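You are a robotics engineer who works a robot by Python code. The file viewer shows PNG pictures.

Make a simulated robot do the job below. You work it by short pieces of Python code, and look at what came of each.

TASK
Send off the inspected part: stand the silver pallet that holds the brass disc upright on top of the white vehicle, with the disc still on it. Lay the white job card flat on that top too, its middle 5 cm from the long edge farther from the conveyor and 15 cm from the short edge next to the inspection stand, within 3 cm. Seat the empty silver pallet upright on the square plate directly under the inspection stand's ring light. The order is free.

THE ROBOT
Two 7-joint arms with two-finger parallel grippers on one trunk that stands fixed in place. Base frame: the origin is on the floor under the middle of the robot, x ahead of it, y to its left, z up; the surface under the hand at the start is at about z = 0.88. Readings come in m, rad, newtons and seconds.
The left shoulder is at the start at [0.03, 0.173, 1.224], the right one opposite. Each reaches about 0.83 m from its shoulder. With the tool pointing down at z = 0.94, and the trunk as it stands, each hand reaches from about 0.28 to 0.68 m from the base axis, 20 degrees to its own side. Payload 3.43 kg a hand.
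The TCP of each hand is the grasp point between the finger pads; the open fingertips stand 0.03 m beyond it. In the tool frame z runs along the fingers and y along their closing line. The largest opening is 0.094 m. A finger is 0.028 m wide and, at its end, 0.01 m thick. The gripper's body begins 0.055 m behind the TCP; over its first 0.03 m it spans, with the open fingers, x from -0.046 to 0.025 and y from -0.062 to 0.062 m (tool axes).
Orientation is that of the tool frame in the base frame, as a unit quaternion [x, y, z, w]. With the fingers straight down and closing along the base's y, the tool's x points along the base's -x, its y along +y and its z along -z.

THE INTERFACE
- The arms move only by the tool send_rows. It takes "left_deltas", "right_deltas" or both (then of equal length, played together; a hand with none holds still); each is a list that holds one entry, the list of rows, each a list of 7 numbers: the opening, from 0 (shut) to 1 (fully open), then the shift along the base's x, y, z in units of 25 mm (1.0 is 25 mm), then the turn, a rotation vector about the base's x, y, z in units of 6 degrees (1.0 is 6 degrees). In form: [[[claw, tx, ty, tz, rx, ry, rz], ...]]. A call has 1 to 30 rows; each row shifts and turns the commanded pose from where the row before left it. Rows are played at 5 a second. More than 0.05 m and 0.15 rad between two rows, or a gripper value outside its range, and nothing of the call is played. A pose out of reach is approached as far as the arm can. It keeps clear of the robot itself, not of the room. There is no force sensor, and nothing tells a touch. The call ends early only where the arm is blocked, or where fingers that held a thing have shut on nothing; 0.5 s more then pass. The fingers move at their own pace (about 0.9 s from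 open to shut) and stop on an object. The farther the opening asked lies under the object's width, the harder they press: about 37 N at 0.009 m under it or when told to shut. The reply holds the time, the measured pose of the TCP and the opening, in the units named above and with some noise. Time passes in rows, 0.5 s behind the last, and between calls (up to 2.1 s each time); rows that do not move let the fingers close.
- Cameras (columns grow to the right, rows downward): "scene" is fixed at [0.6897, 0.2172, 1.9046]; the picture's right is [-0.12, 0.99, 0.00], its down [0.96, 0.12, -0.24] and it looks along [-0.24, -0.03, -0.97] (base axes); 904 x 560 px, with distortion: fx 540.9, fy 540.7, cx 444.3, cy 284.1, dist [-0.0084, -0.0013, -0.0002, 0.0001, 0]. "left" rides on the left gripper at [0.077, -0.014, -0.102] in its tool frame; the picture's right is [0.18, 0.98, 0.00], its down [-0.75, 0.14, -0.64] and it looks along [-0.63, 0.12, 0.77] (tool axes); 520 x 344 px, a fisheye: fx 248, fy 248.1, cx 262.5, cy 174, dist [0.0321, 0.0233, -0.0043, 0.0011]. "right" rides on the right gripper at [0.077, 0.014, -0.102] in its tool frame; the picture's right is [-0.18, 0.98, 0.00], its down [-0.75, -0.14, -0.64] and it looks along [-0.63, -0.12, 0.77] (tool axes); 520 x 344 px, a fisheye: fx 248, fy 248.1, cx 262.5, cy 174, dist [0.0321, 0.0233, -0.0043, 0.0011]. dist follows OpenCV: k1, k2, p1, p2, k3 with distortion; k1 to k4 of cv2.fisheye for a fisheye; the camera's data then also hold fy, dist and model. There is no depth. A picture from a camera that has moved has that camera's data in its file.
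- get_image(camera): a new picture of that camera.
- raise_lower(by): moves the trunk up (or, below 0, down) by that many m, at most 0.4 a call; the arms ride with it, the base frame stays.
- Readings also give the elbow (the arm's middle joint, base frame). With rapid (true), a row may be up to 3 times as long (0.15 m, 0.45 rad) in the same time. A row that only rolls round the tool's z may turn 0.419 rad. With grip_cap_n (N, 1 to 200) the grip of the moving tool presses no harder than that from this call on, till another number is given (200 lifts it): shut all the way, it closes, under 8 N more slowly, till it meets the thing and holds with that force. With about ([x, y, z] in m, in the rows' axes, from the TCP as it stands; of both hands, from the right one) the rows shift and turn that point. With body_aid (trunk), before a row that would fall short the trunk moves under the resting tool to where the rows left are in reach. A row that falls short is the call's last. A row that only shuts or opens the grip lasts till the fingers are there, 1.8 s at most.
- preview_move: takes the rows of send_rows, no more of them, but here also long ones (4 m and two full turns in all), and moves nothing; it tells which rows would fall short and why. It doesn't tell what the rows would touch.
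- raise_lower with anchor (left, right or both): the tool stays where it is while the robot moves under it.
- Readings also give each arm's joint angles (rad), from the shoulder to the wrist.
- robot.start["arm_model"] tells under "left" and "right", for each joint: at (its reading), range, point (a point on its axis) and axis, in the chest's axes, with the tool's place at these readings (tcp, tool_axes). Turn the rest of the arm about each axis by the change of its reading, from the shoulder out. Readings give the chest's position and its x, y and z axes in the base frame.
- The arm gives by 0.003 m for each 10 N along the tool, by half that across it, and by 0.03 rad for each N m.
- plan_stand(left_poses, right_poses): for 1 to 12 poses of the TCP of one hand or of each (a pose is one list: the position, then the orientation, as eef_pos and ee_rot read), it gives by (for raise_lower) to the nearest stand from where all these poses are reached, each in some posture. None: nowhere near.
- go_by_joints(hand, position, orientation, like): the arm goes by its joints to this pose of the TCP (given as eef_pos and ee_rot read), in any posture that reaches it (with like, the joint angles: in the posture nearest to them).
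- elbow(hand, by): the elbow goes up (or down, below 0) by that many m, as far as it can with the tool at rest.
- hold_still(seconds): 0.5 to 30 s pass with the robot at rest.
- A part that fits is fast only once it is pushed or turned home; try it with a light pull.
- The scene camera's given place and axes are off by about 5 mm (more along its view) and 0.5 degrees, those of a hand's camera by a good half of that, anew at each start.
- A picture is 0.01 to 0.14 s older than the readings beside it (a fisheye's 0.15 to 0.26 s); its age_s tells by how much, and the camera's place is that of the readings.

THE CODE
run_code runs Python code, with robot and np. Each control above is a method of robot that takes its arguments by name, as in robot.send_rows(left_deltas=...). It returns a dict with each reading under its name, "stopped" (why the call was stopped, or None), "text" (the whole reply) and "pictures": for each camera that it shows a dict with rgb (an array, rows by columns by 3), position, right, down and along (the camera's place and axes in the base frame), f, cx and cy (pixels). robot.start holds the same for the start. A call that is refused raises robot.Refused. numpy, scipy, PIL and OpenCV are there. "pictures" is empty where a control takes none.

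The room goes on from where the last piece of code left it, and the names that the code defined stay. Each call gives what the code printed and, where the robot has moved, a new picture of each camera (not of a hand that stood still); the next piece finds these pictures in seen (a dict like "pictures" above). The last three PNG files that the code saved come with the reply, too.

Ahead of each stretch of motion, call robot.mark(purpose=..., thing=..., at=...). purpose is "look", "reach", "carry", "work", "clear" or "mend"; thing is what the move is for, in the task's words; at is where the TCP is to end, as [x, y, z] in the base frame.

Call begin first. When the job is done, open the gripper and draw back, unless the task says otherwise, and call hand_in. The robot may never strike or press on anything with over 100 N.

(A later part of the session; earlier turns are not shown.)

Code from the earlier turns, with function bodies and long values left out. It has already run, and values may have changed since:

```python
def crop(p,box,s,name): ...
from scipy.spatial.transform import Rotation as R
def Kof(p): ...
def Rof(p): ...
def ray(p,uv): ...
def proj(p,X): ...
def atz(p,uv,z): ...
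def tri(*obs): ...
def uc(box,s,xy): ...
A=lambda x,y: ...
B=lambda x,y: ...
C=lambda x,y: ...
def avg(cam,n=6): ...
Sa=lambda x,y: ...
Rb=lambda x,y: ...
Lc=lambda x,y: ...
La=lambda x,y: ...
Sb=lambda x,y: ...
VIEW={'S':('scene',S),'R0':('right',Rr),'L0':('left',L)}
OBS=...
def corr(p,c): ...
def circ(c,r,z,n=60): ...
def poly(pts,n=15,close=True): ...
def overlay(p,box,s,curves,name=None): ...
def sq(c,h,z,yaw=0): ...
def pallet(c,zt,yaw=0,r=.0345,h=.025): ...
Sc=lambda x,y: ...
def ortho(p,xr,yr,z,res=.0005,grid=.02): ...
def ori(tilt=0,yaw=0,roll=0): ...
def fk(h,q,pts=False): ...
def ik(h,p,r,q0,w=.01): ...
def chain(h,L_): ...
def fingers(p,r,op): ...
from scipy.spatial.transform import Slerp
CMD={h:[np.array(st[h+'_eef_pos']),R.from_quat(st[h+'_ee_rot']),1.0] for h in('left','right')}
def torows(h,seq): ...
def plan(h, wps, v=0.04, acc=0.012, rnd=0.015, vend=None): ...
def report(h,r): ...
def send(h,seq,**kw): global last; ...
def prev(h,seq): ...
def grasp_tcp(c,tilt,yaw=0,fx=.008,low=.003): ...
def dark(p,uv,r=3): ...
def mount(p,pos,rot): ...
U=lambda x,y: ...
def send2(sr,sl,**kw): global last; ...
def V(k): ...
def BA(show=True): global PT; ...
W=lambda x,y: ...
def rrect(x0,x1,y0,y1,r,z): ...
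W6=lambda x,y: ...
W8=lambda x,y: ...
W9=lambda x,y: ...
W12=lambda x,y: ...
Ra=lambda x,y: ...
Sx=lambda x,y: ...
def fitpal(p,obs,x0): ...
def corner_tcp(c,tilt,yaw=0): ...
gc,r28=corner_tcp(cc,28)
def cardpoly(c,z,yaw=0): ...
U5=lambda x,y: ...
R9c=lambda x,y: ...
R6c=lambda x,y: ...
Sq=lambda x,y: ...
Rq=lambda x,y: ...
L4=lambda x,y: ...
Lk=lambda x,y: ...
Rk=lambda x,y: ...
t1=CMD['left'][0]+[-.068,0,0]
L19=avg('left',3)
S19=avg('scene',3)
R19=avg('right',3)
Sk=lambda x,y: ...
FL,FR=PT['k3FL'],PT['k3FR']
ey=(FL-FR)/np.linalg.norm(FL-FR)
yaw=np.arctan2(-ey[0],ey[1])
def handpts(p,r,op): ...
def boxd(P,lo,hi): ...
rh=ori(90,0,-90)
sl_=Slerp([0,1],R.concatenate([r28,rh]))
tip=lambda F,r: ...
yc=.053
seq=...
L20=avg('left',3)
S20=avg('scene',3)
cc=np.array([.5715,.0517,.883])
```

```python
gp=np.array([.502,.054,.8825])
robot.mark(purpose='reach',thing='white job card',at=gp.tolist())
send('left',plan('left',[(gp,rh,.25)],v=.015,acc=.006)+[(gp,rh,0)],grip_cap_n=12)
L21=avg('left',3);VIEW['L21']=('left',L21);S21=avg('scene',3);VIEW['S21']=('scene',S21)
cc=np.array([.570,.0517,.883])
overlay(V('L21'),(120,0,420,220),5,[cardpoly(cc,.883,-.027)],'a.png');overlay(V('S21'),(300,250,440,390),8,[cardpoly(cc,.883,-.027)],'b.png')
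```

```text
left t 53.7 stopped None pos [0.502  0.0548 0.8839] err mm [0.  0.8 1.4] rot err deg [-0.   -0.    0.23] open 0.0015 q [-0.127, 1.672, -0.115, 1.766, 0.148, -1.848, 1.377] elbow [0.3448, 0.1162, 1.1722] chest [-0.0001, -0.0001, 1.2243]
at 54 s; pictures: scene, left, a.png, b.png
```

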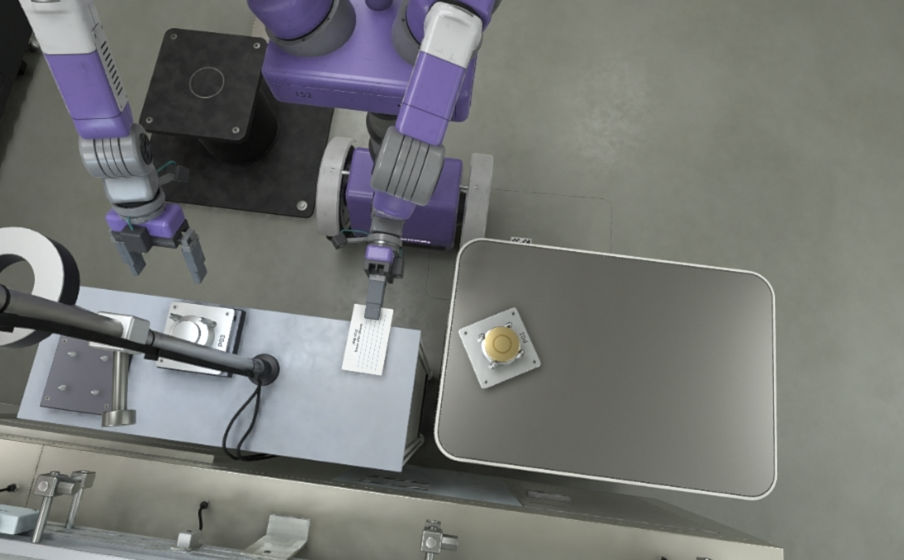

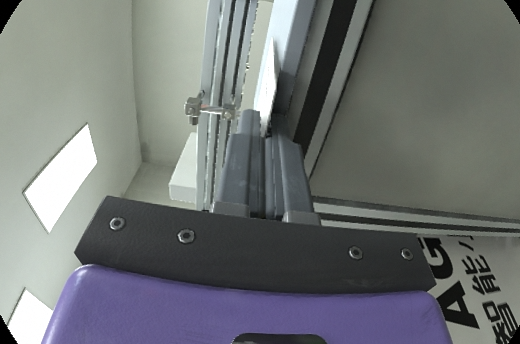

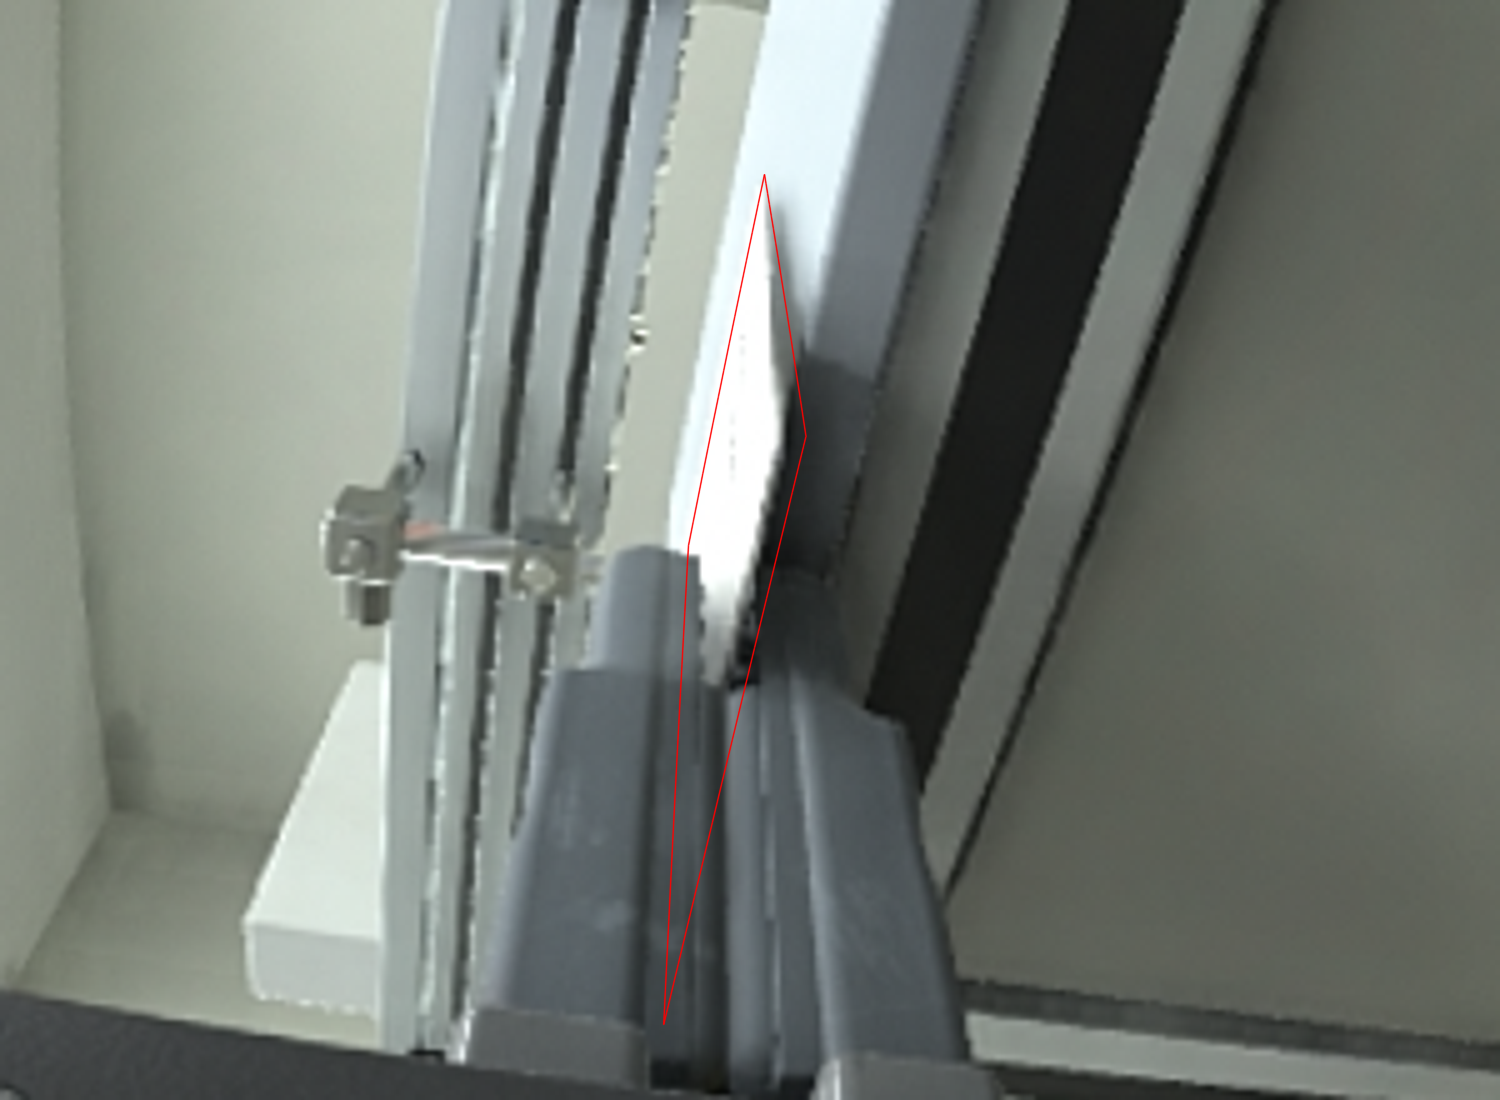

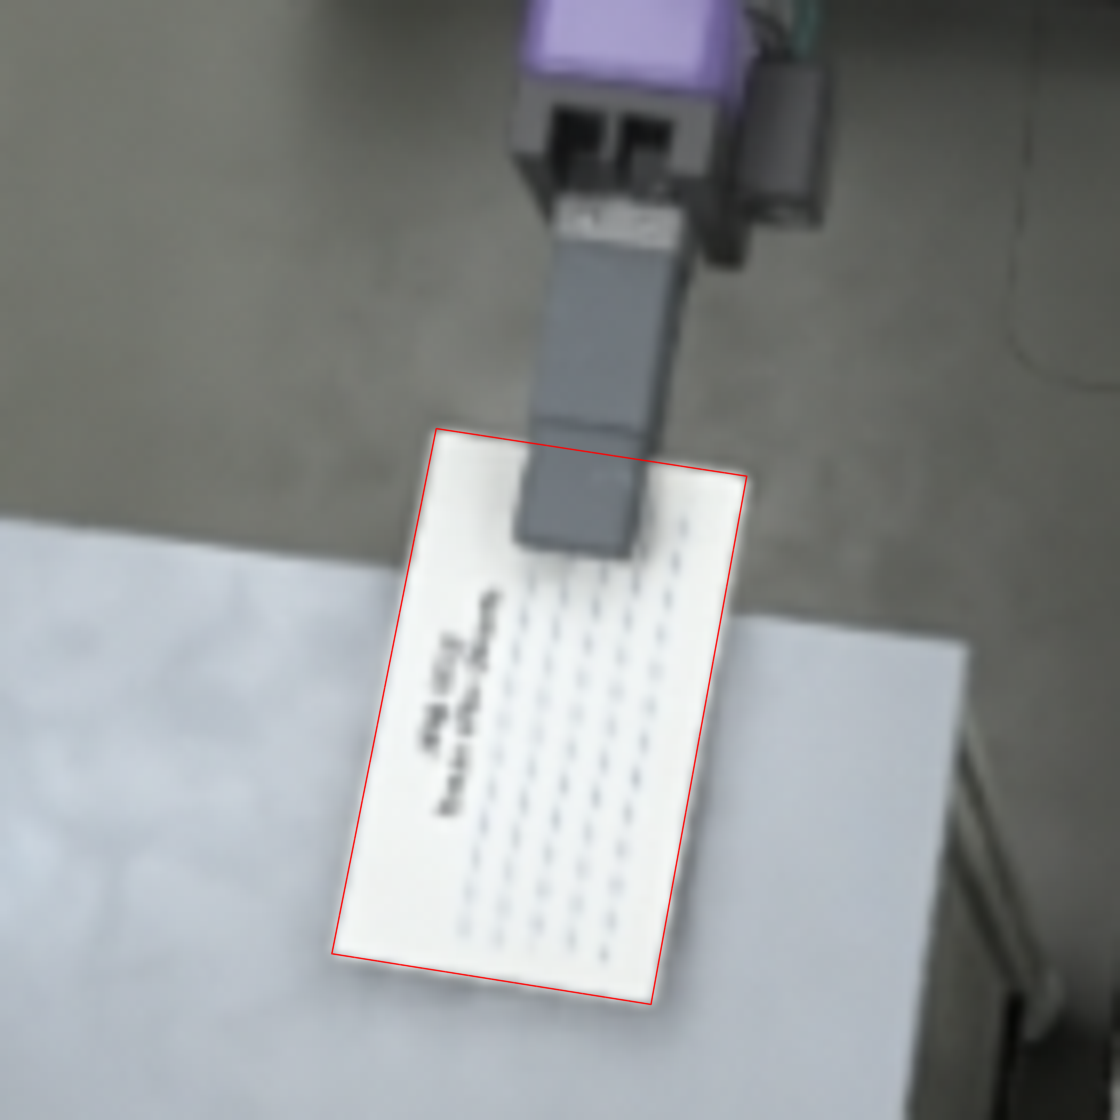

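```python
put=np.array([.296,.352,.8575])
robot.mark(purpose='carry',thing='white job card',at=put.tolist())
send('left',plan('left',[(gp+[-.008,.008,.04],rh,0)],v=.014,acc=.005))
L22=avg('left',3);VIEW['L22']=('left',L22);S22=avg('scene',3);VIEW['S22']=('scene',S22);R22=avg('right',2)
off=cc-gp
cn=CMD['left'][0]+off
overlay(V('L22'),(120,0,420,220),5,[cardpoly(cn,cn[2]+.001,-.027)],'a.png');overlay(V('S22'),(300,250,440,390),8,[cardpoly(cn,cn[2],-.027)],'b.png');crop(R22,(400,0,520,130),8,'c.png')
seq=plan('left',[([.465,.10,.945],rh,0),([.305,.335,.94],rh,0),(put+[0,0,.035],rh,0,.02)],v=.028,acc=.006,rnd=.02)
for p,r,o in seq:
    H=handpts(p,r,o);print(p,round(boxd(H,[.33,.2,0],[.77,.84,.855]),3))
prev('left',seq+[(put,rh,0),(put+[-.04,0,0],rh,0),(put+[-.06,0,.05],rh,0)])
```

```text
left t 55.2 stopped None pos [0.4939 0.062  0.9236] err mm [-0.1  0.   1.1] rot err deg [-0.   -0.    0.23] open 0.0017 q [-0.14, 1.553, -0.105, 1.927, 0.148, -1.892, 1.374] elbow [0.3501, 0.1274, 1.2092] chest [-0.0001, -0.0001, 1.2243]
[0.4924 0.0641 0.9238] 0.09
[0.4876 0.0704 0.9275] 0.084
[0.4795 0.081  0.9337] 0.075
[0.4682 0.0962 0.9408] 0.063
[0.4536 0.1168 0.9445] 0.046
[0.438  0.1397 0.9442] 0.031
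[0.4224 0.1626 0.9437] 0.027
[0.4068 0.1854 0.9432] 0.026
[0.3912 0.2083 0.9427] 0.026
[0.3757 0.2312 0.9422] 0.027
[0.3601 0.2541 0.9417] 0.035
[0.3445 0.277  0.9412] 0.047
[0.3289 0.2999 0.9407] 0.061
[0.3143 0.3214 0.9395] 0.067
[0.3055 0.3349 0.9314] 0.061
[0.3006 0.3432 0.917 ] 0.049
[0.2981 0.3481 0.9034] 0.036
[0.2965 0.351  0.8952] 0.028
[0.296  0.352  0.8925] 0.026
22 every row is in reach
at 55 s; pictures: scene, left, a.png, b.png, c.png
```

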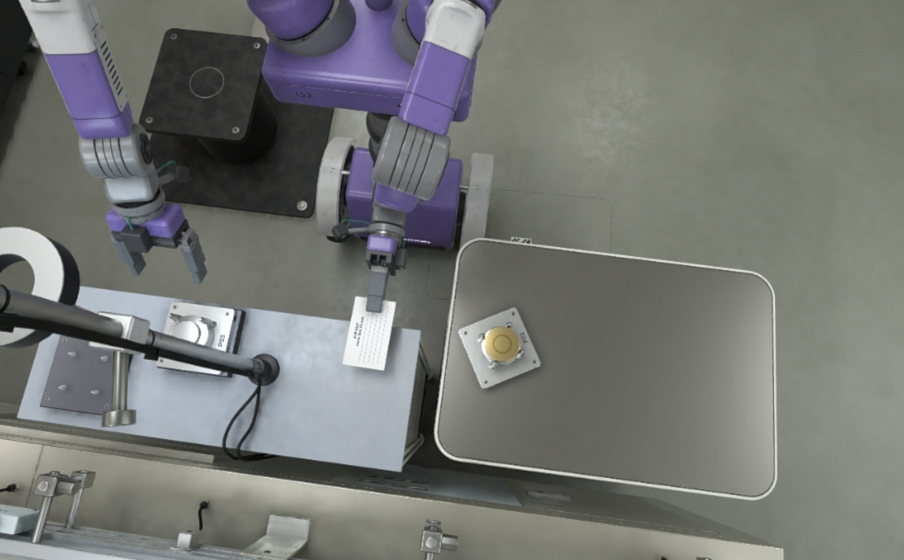

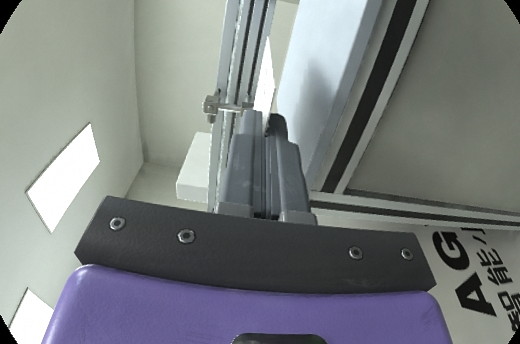

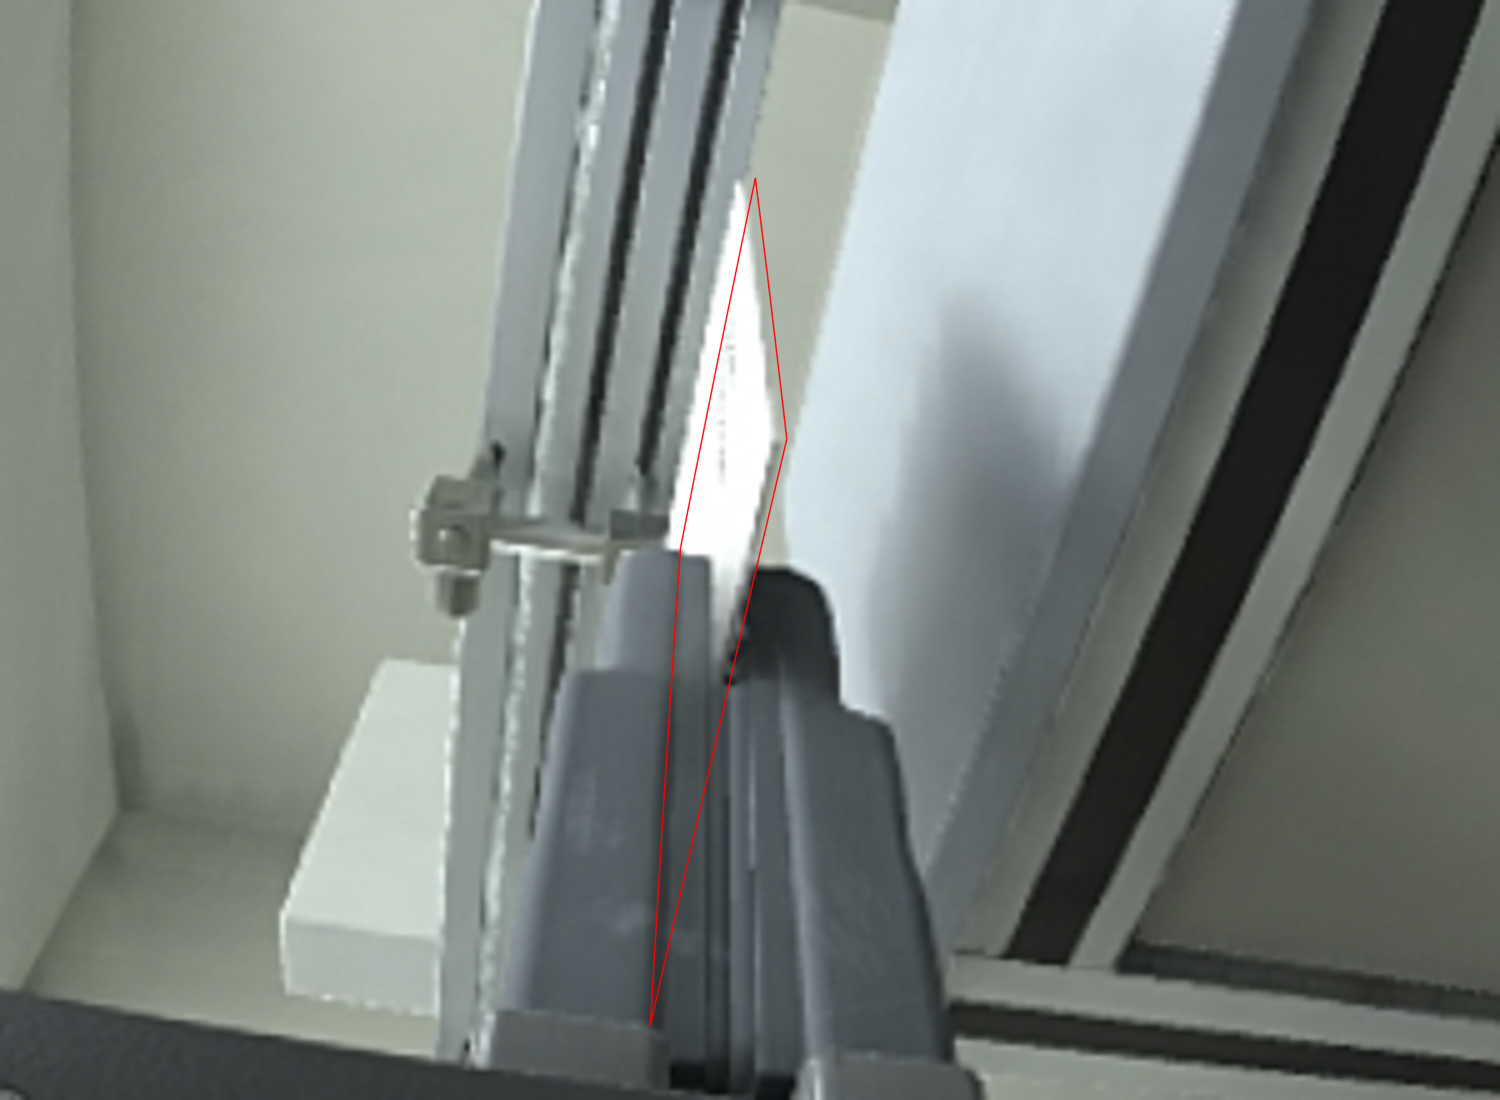

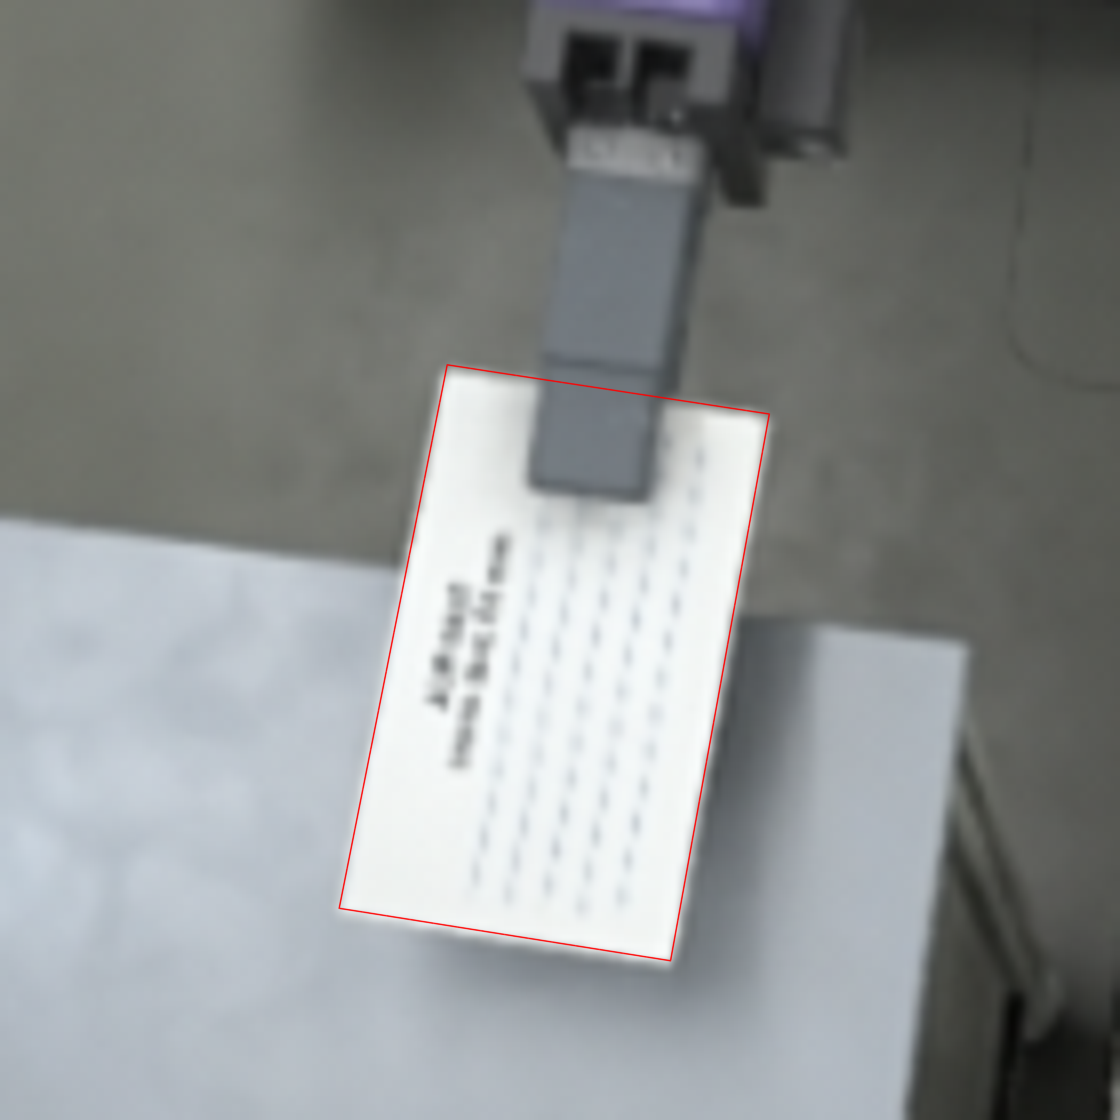

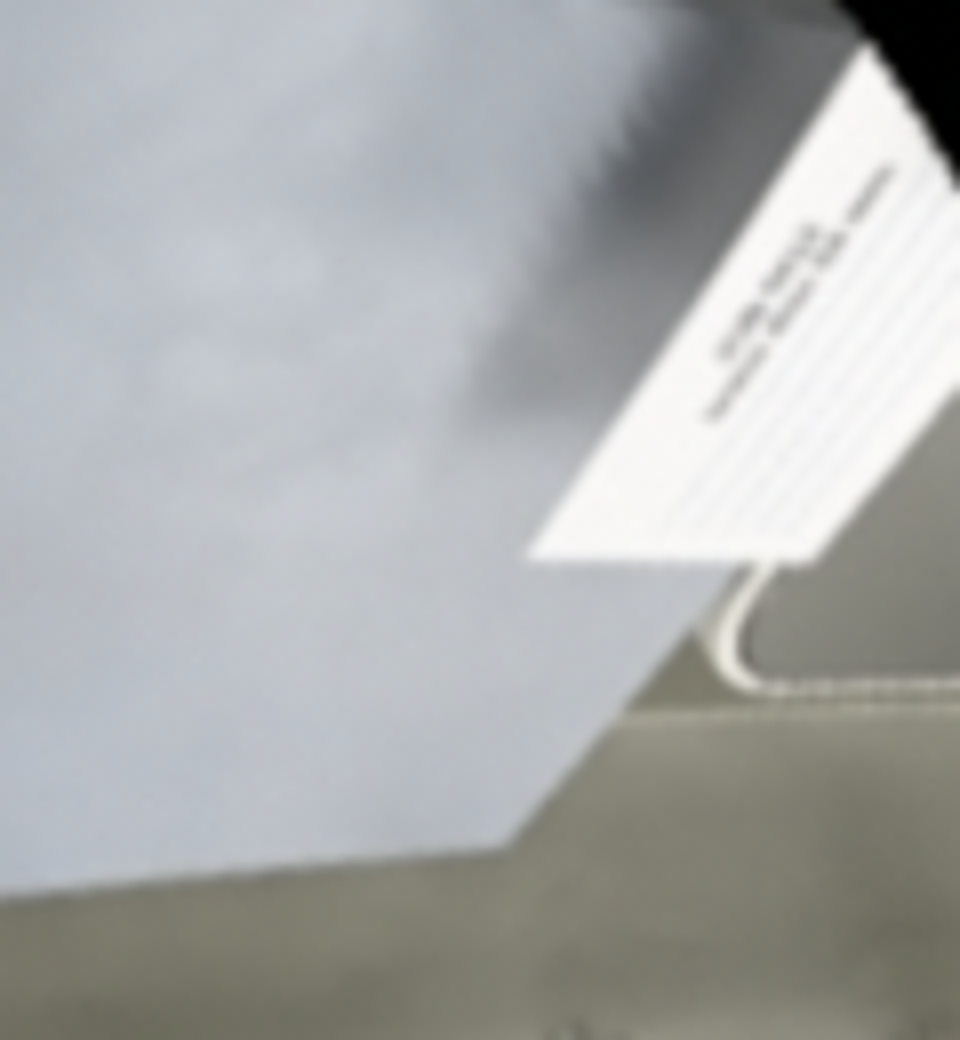

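```python
robot.mark(purpose='carry',thing='white job card',at=put.tolist())
send('left',seq)
L23=avg('left',3);VIEW['L23']=('left',L23);S23=avg('scene',3);VIEW['S23']=('scene',S23)
cn=CMD['left'][0]+off+[.001,0,.003]
veh=[rrect(.33,.77,.2,.84,.05,.851),rrect(.338,.762,.208,.832,.042,.855)]
overlay(V('L23'),(120,0,420,220),5,[cardpoly(cn,cn[2],-.027)]+[poly([[.33,.25,.851],[.33,.79,.851]],60,False),poly([[.338,.25,.855],[.338,.79,.855]],60,False)],'a.png');overlay(V('S23'),(440,190,600,340),8,[cardpoly(cn,cn[2],-.027)]+veh,'b.png')
```

```text
left t 60.9 stopped None pos [0.2977 0.3515 0.8926] err mm [ 1.7 -0.5  0.1] rot err deg [-0.   -0.    0.23] open 0.0017 q [1.473, 1.318, 0.108, 2.061, -1.421, -1.501, 0.972] elbow [0.0678, 0.4894, 1.1564] chest [-0.0001, -0.0001, 1.2237]
at 61 s; pictures: scene, left, a.png, b.png
```

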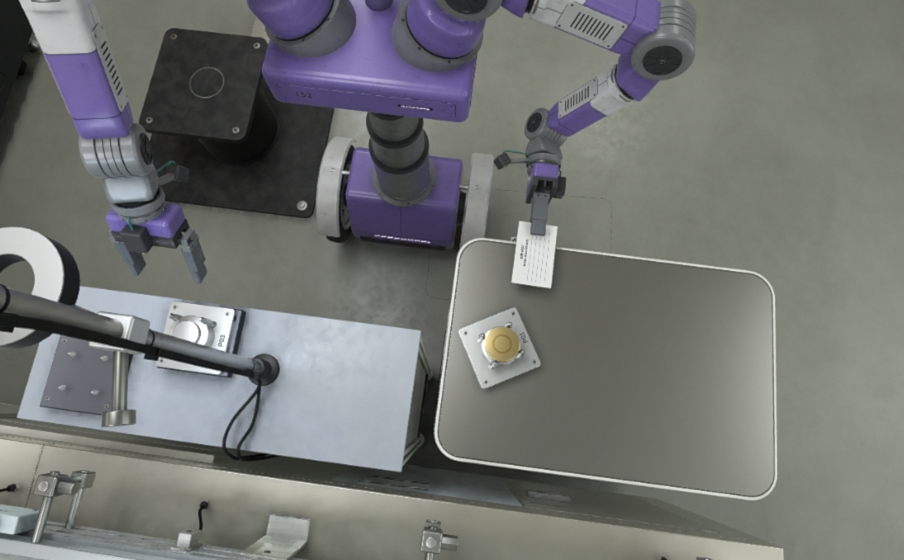

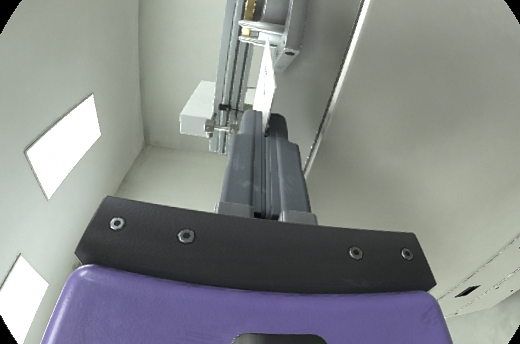

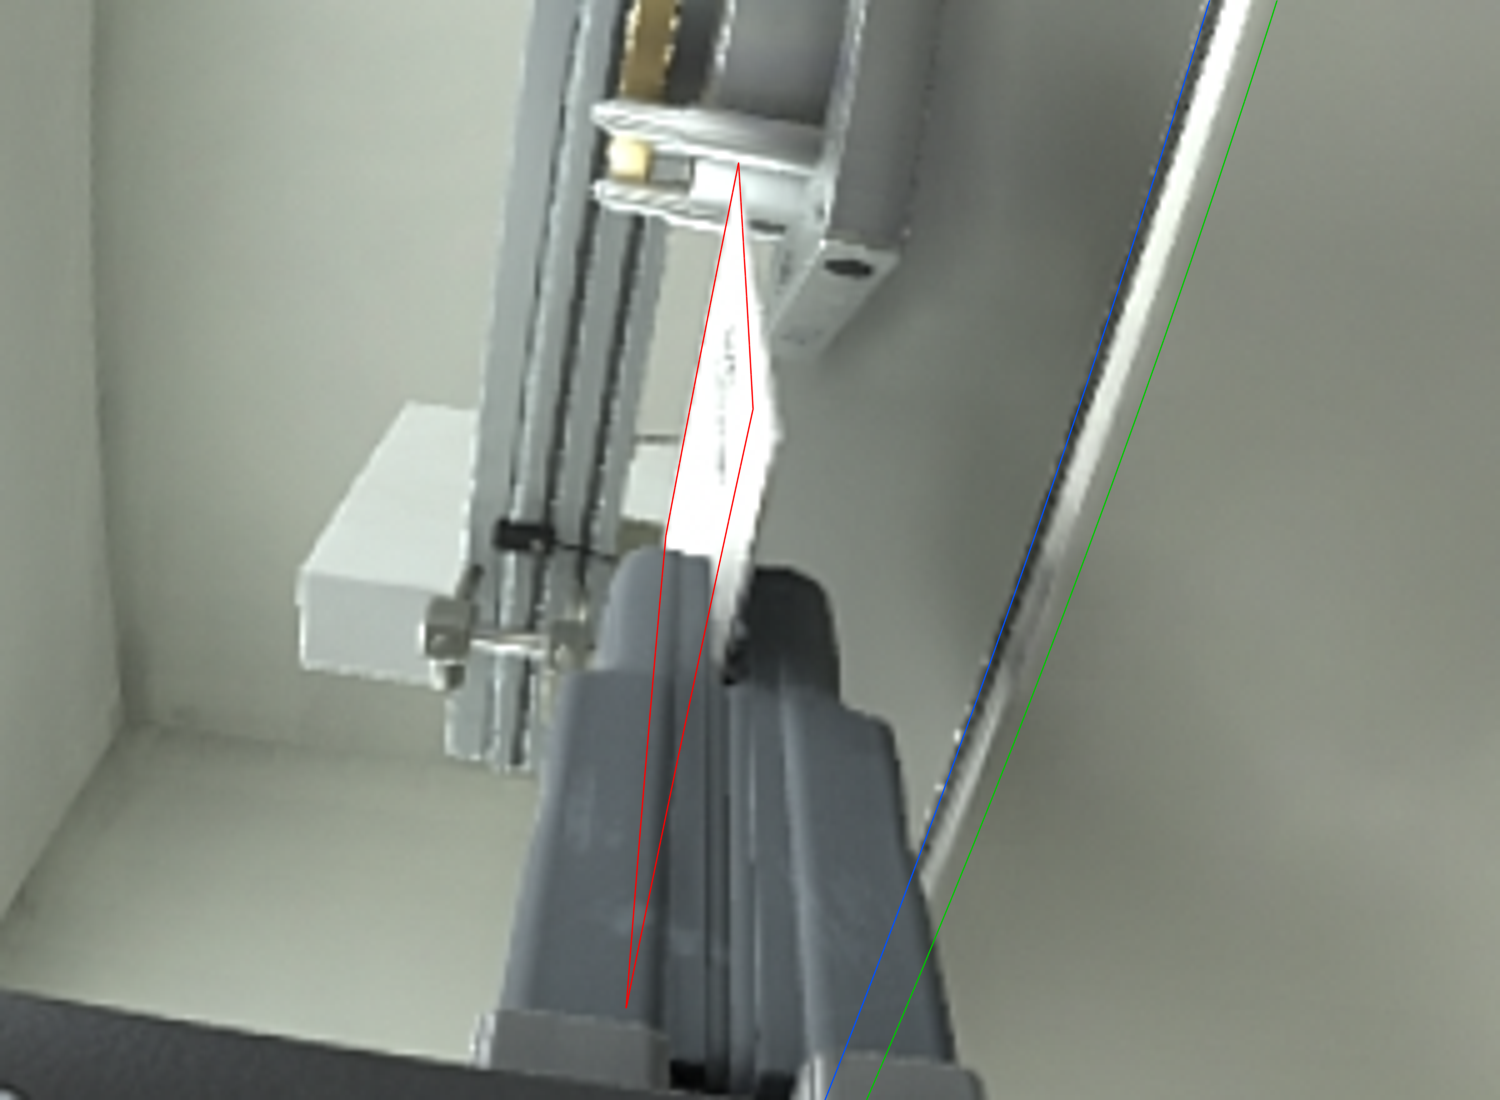

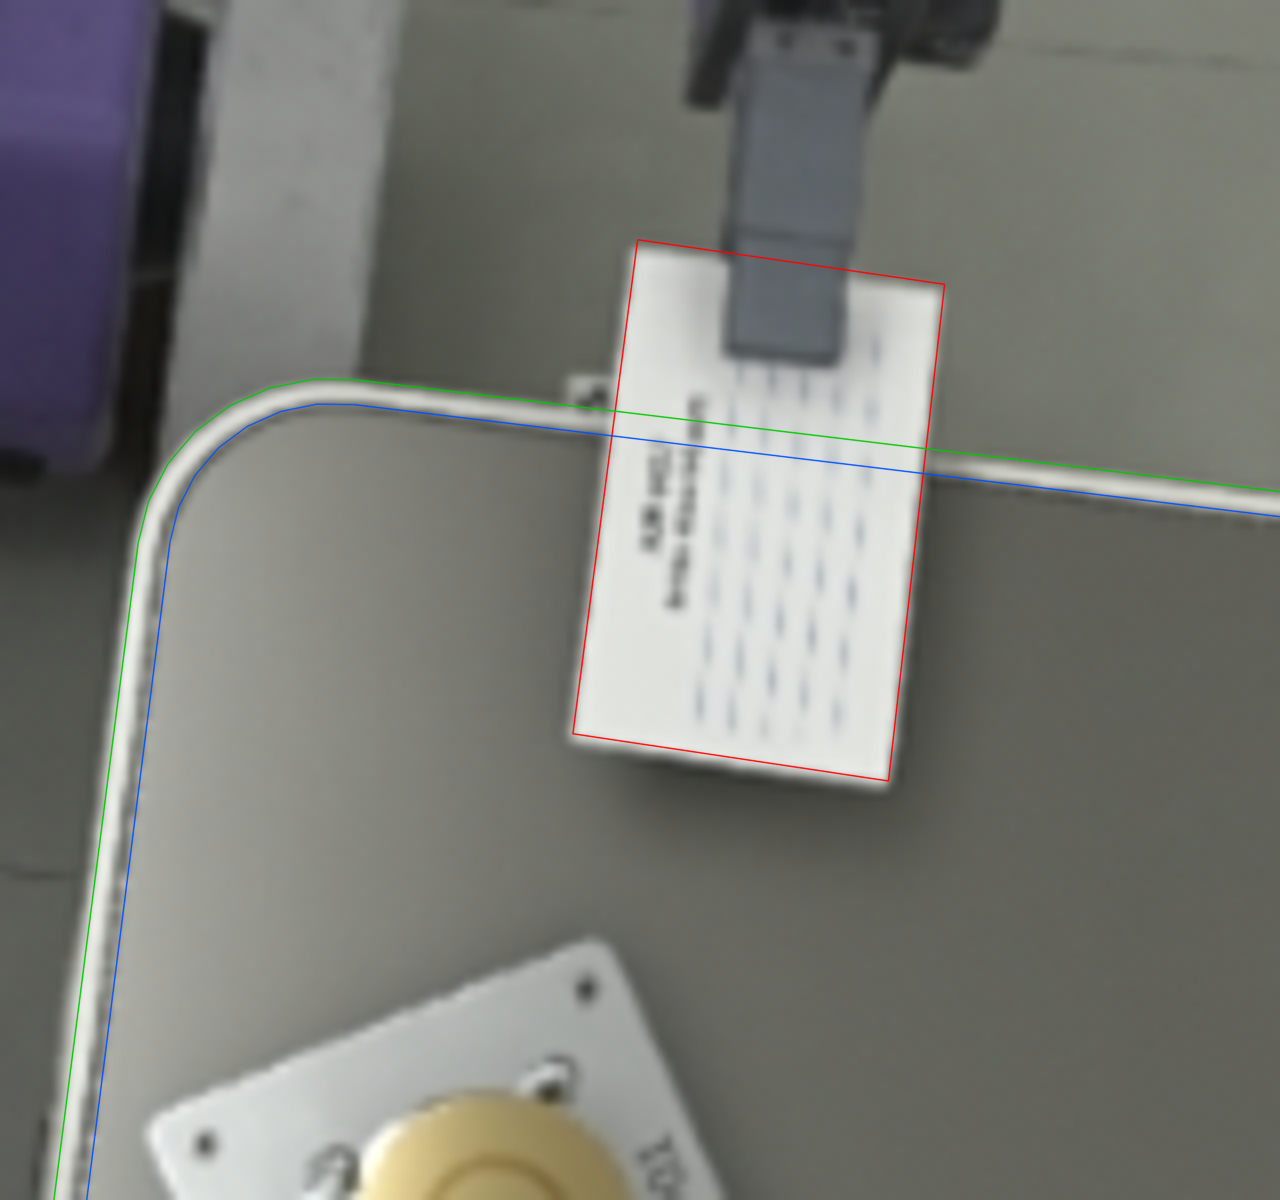

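```python
put=np.array([.293,.352,.857])
robot.mark(purpose='carry',thing='white job card',at=put.tolist())
send('left',plan('left',[(put+[0,0,.015],rh,0,.012),(put,rh,0,.006)],acc=.005))
L24=avg('left',3);VIEW['L24']=('left',L24);S24=avg('scene',3);VIEW['S24']=('scene',S24)
cn=CMD['left'][0]+off+[.002,0,0]
overlay(V('L24'),(120,0,420,220),5,[cardpoly(cn,.858,-.027)]+[poly([[.33,.25,.851],[.33,.79,.851]],60,False),poly([[.338,.25,.855],[.338,.79,.855]],60,False)],'a.png');overlay(V('S24'),(440,190,600,340),8,[cardpoly(cn,.858,-.027)]+veh,'b.png')
```

```text
left t 62.6 stopped None pos [0.2932 0.351  0.8583] err mm [ 0.2 -1.   1.3] rot err deg [-0.06 -0.06  0.29] open 0.0017 q [1.475, 1.415, 0.093, 1.936, -1.442, -1.506, 1.004] elbow [0.063, 0.4801, 1.1276] chest [-0.0001, -0.0001, 1.2237]
at 63 s; pictures: scene, left, a.png, b.png
```

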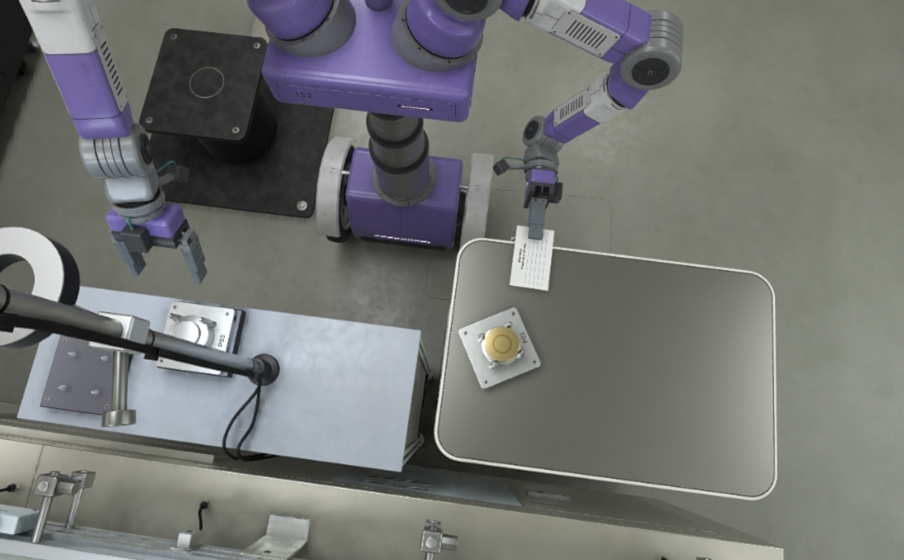

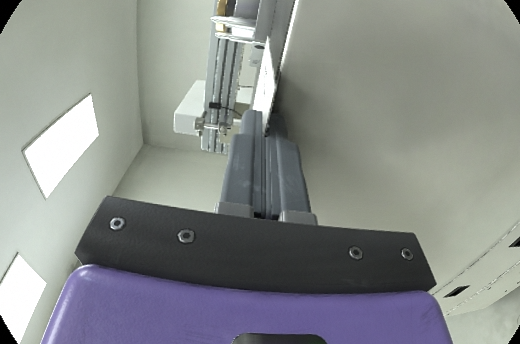

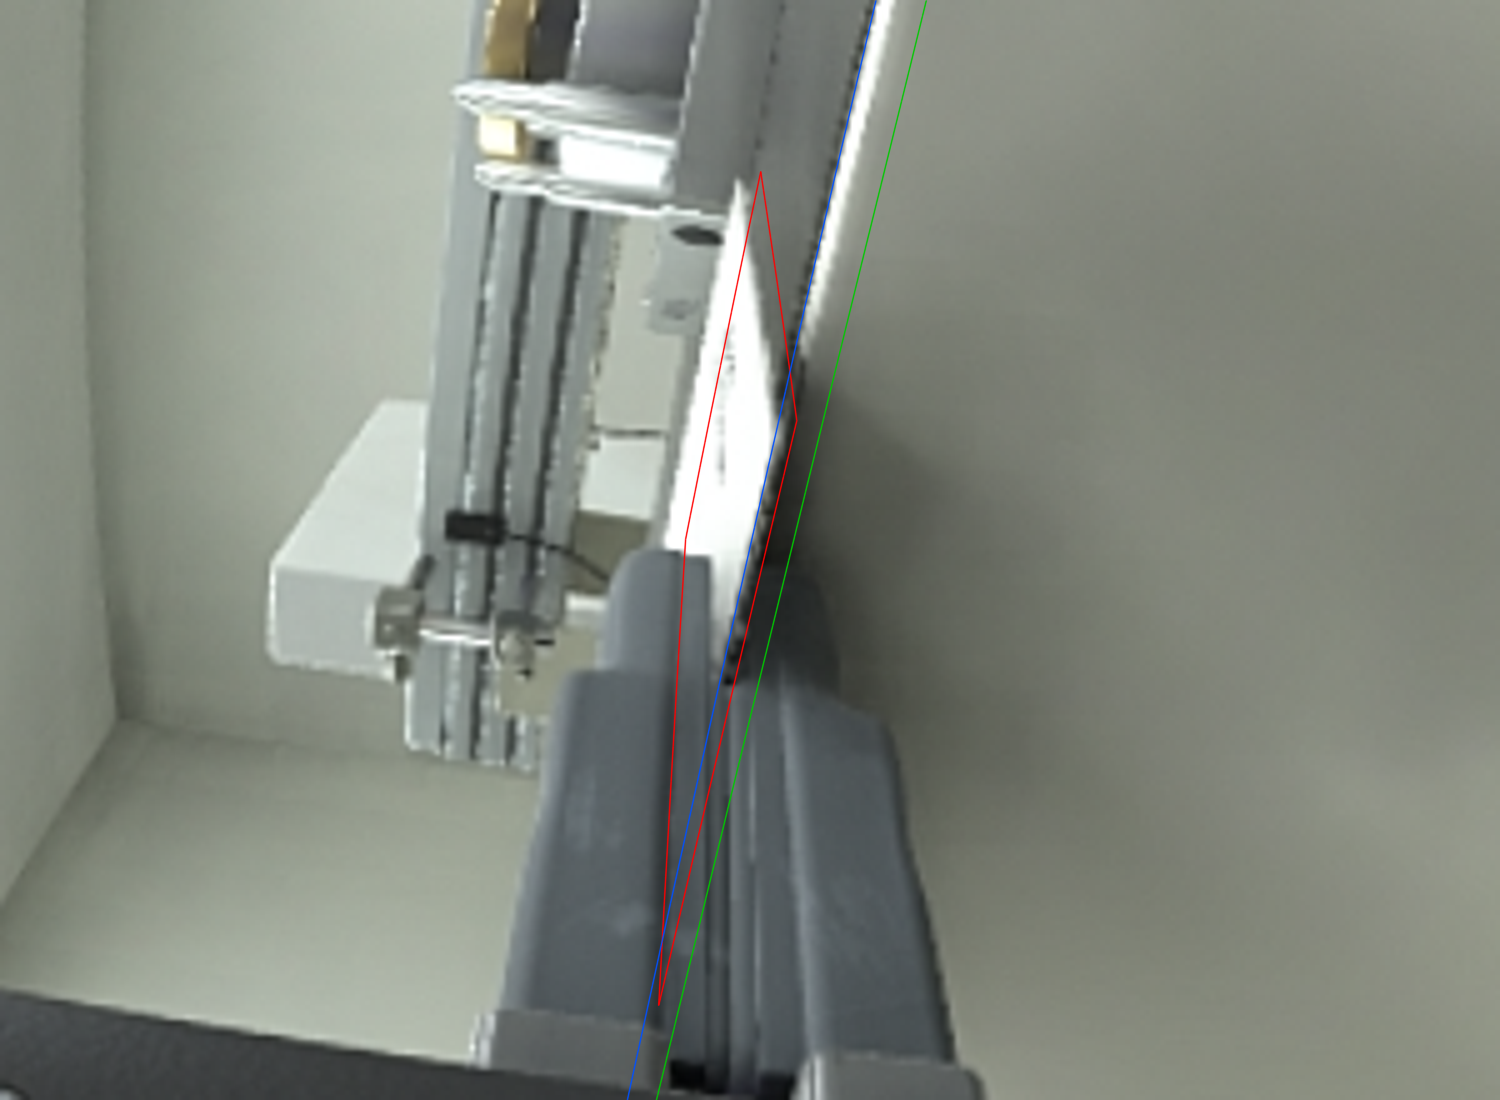

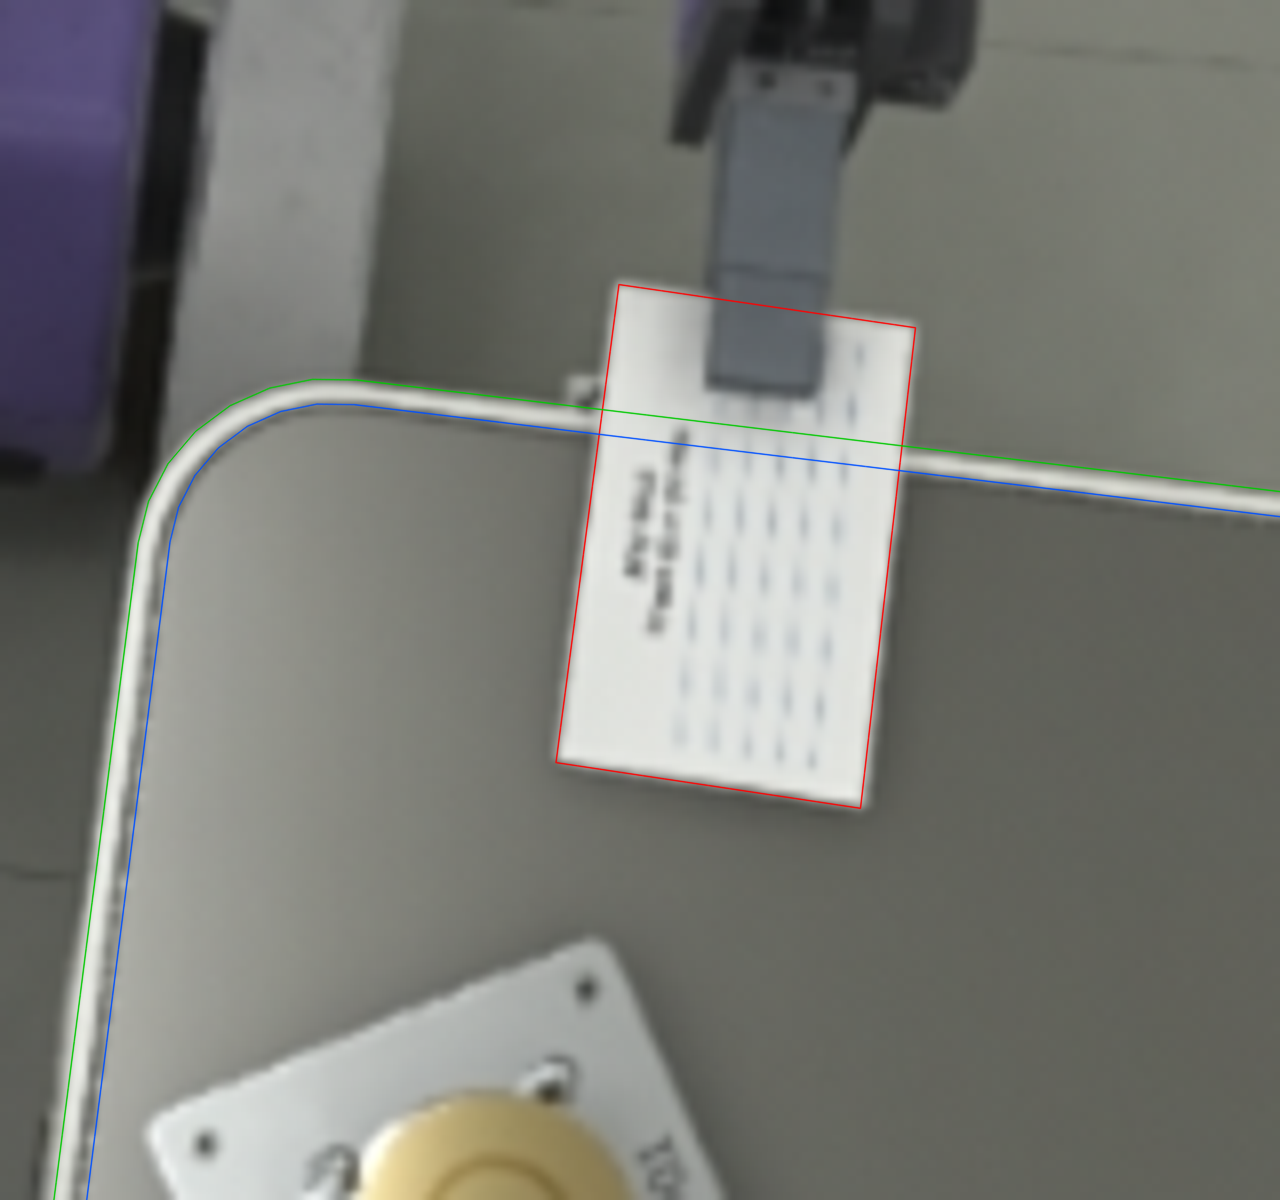

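```python
back=np.array([.257,.3505,.857])
robot.mark(purpose='clear',thing='white job card',at=back.tolist())
send('left',[(put,rh,.25)])
send('left',plan('left',[(back,rh,.25)],v=.015,acc=.006))
L25=avg('left',3);VIEW['L25']=('left',L25);S25=avg('scene',3);VIEW['S25']=('scene',S25)
overlay(V('L25'),(120,0,420,220),5,[cardpoly(cn,.858,-.027)],'a.png');overlay(V('S25'),(440,190,600,340),8,[cardpoly(cn,.858,-.027)]+veh,'b.png');print(cn)
```

```text
left t 63.4 stopped None pos [0.2931 0.351  0.8582] err mm [ 0.1 -1.   1.2] rot err deg [-0.   -0.    0.23] open 0.0233 q [1.475, 1.415, 0.093, 1.937, -1.44, -1.506, 1.004] elbow [0.063, 0.4801, 1.1276] chest [-0.0001, -0.0001, 1.2237]
left t 64.8 stopped None pos [0.2578 0.3525 0.8581] err mm [0.8 2.  1.1] rot err deg [-0.   -0.    0.23] open 0.0233 q [1.529, 1.414, 0.031, 1.951, -1.515, -1.553, 0.997] elbow [0.0461, 0.4833, 1.1255] chest [-0.0001, -0.0001, 1.2237]
[0.363  0.3497 0.8575]
at 65 s; pictures: scene, left, a.png, b.png
```

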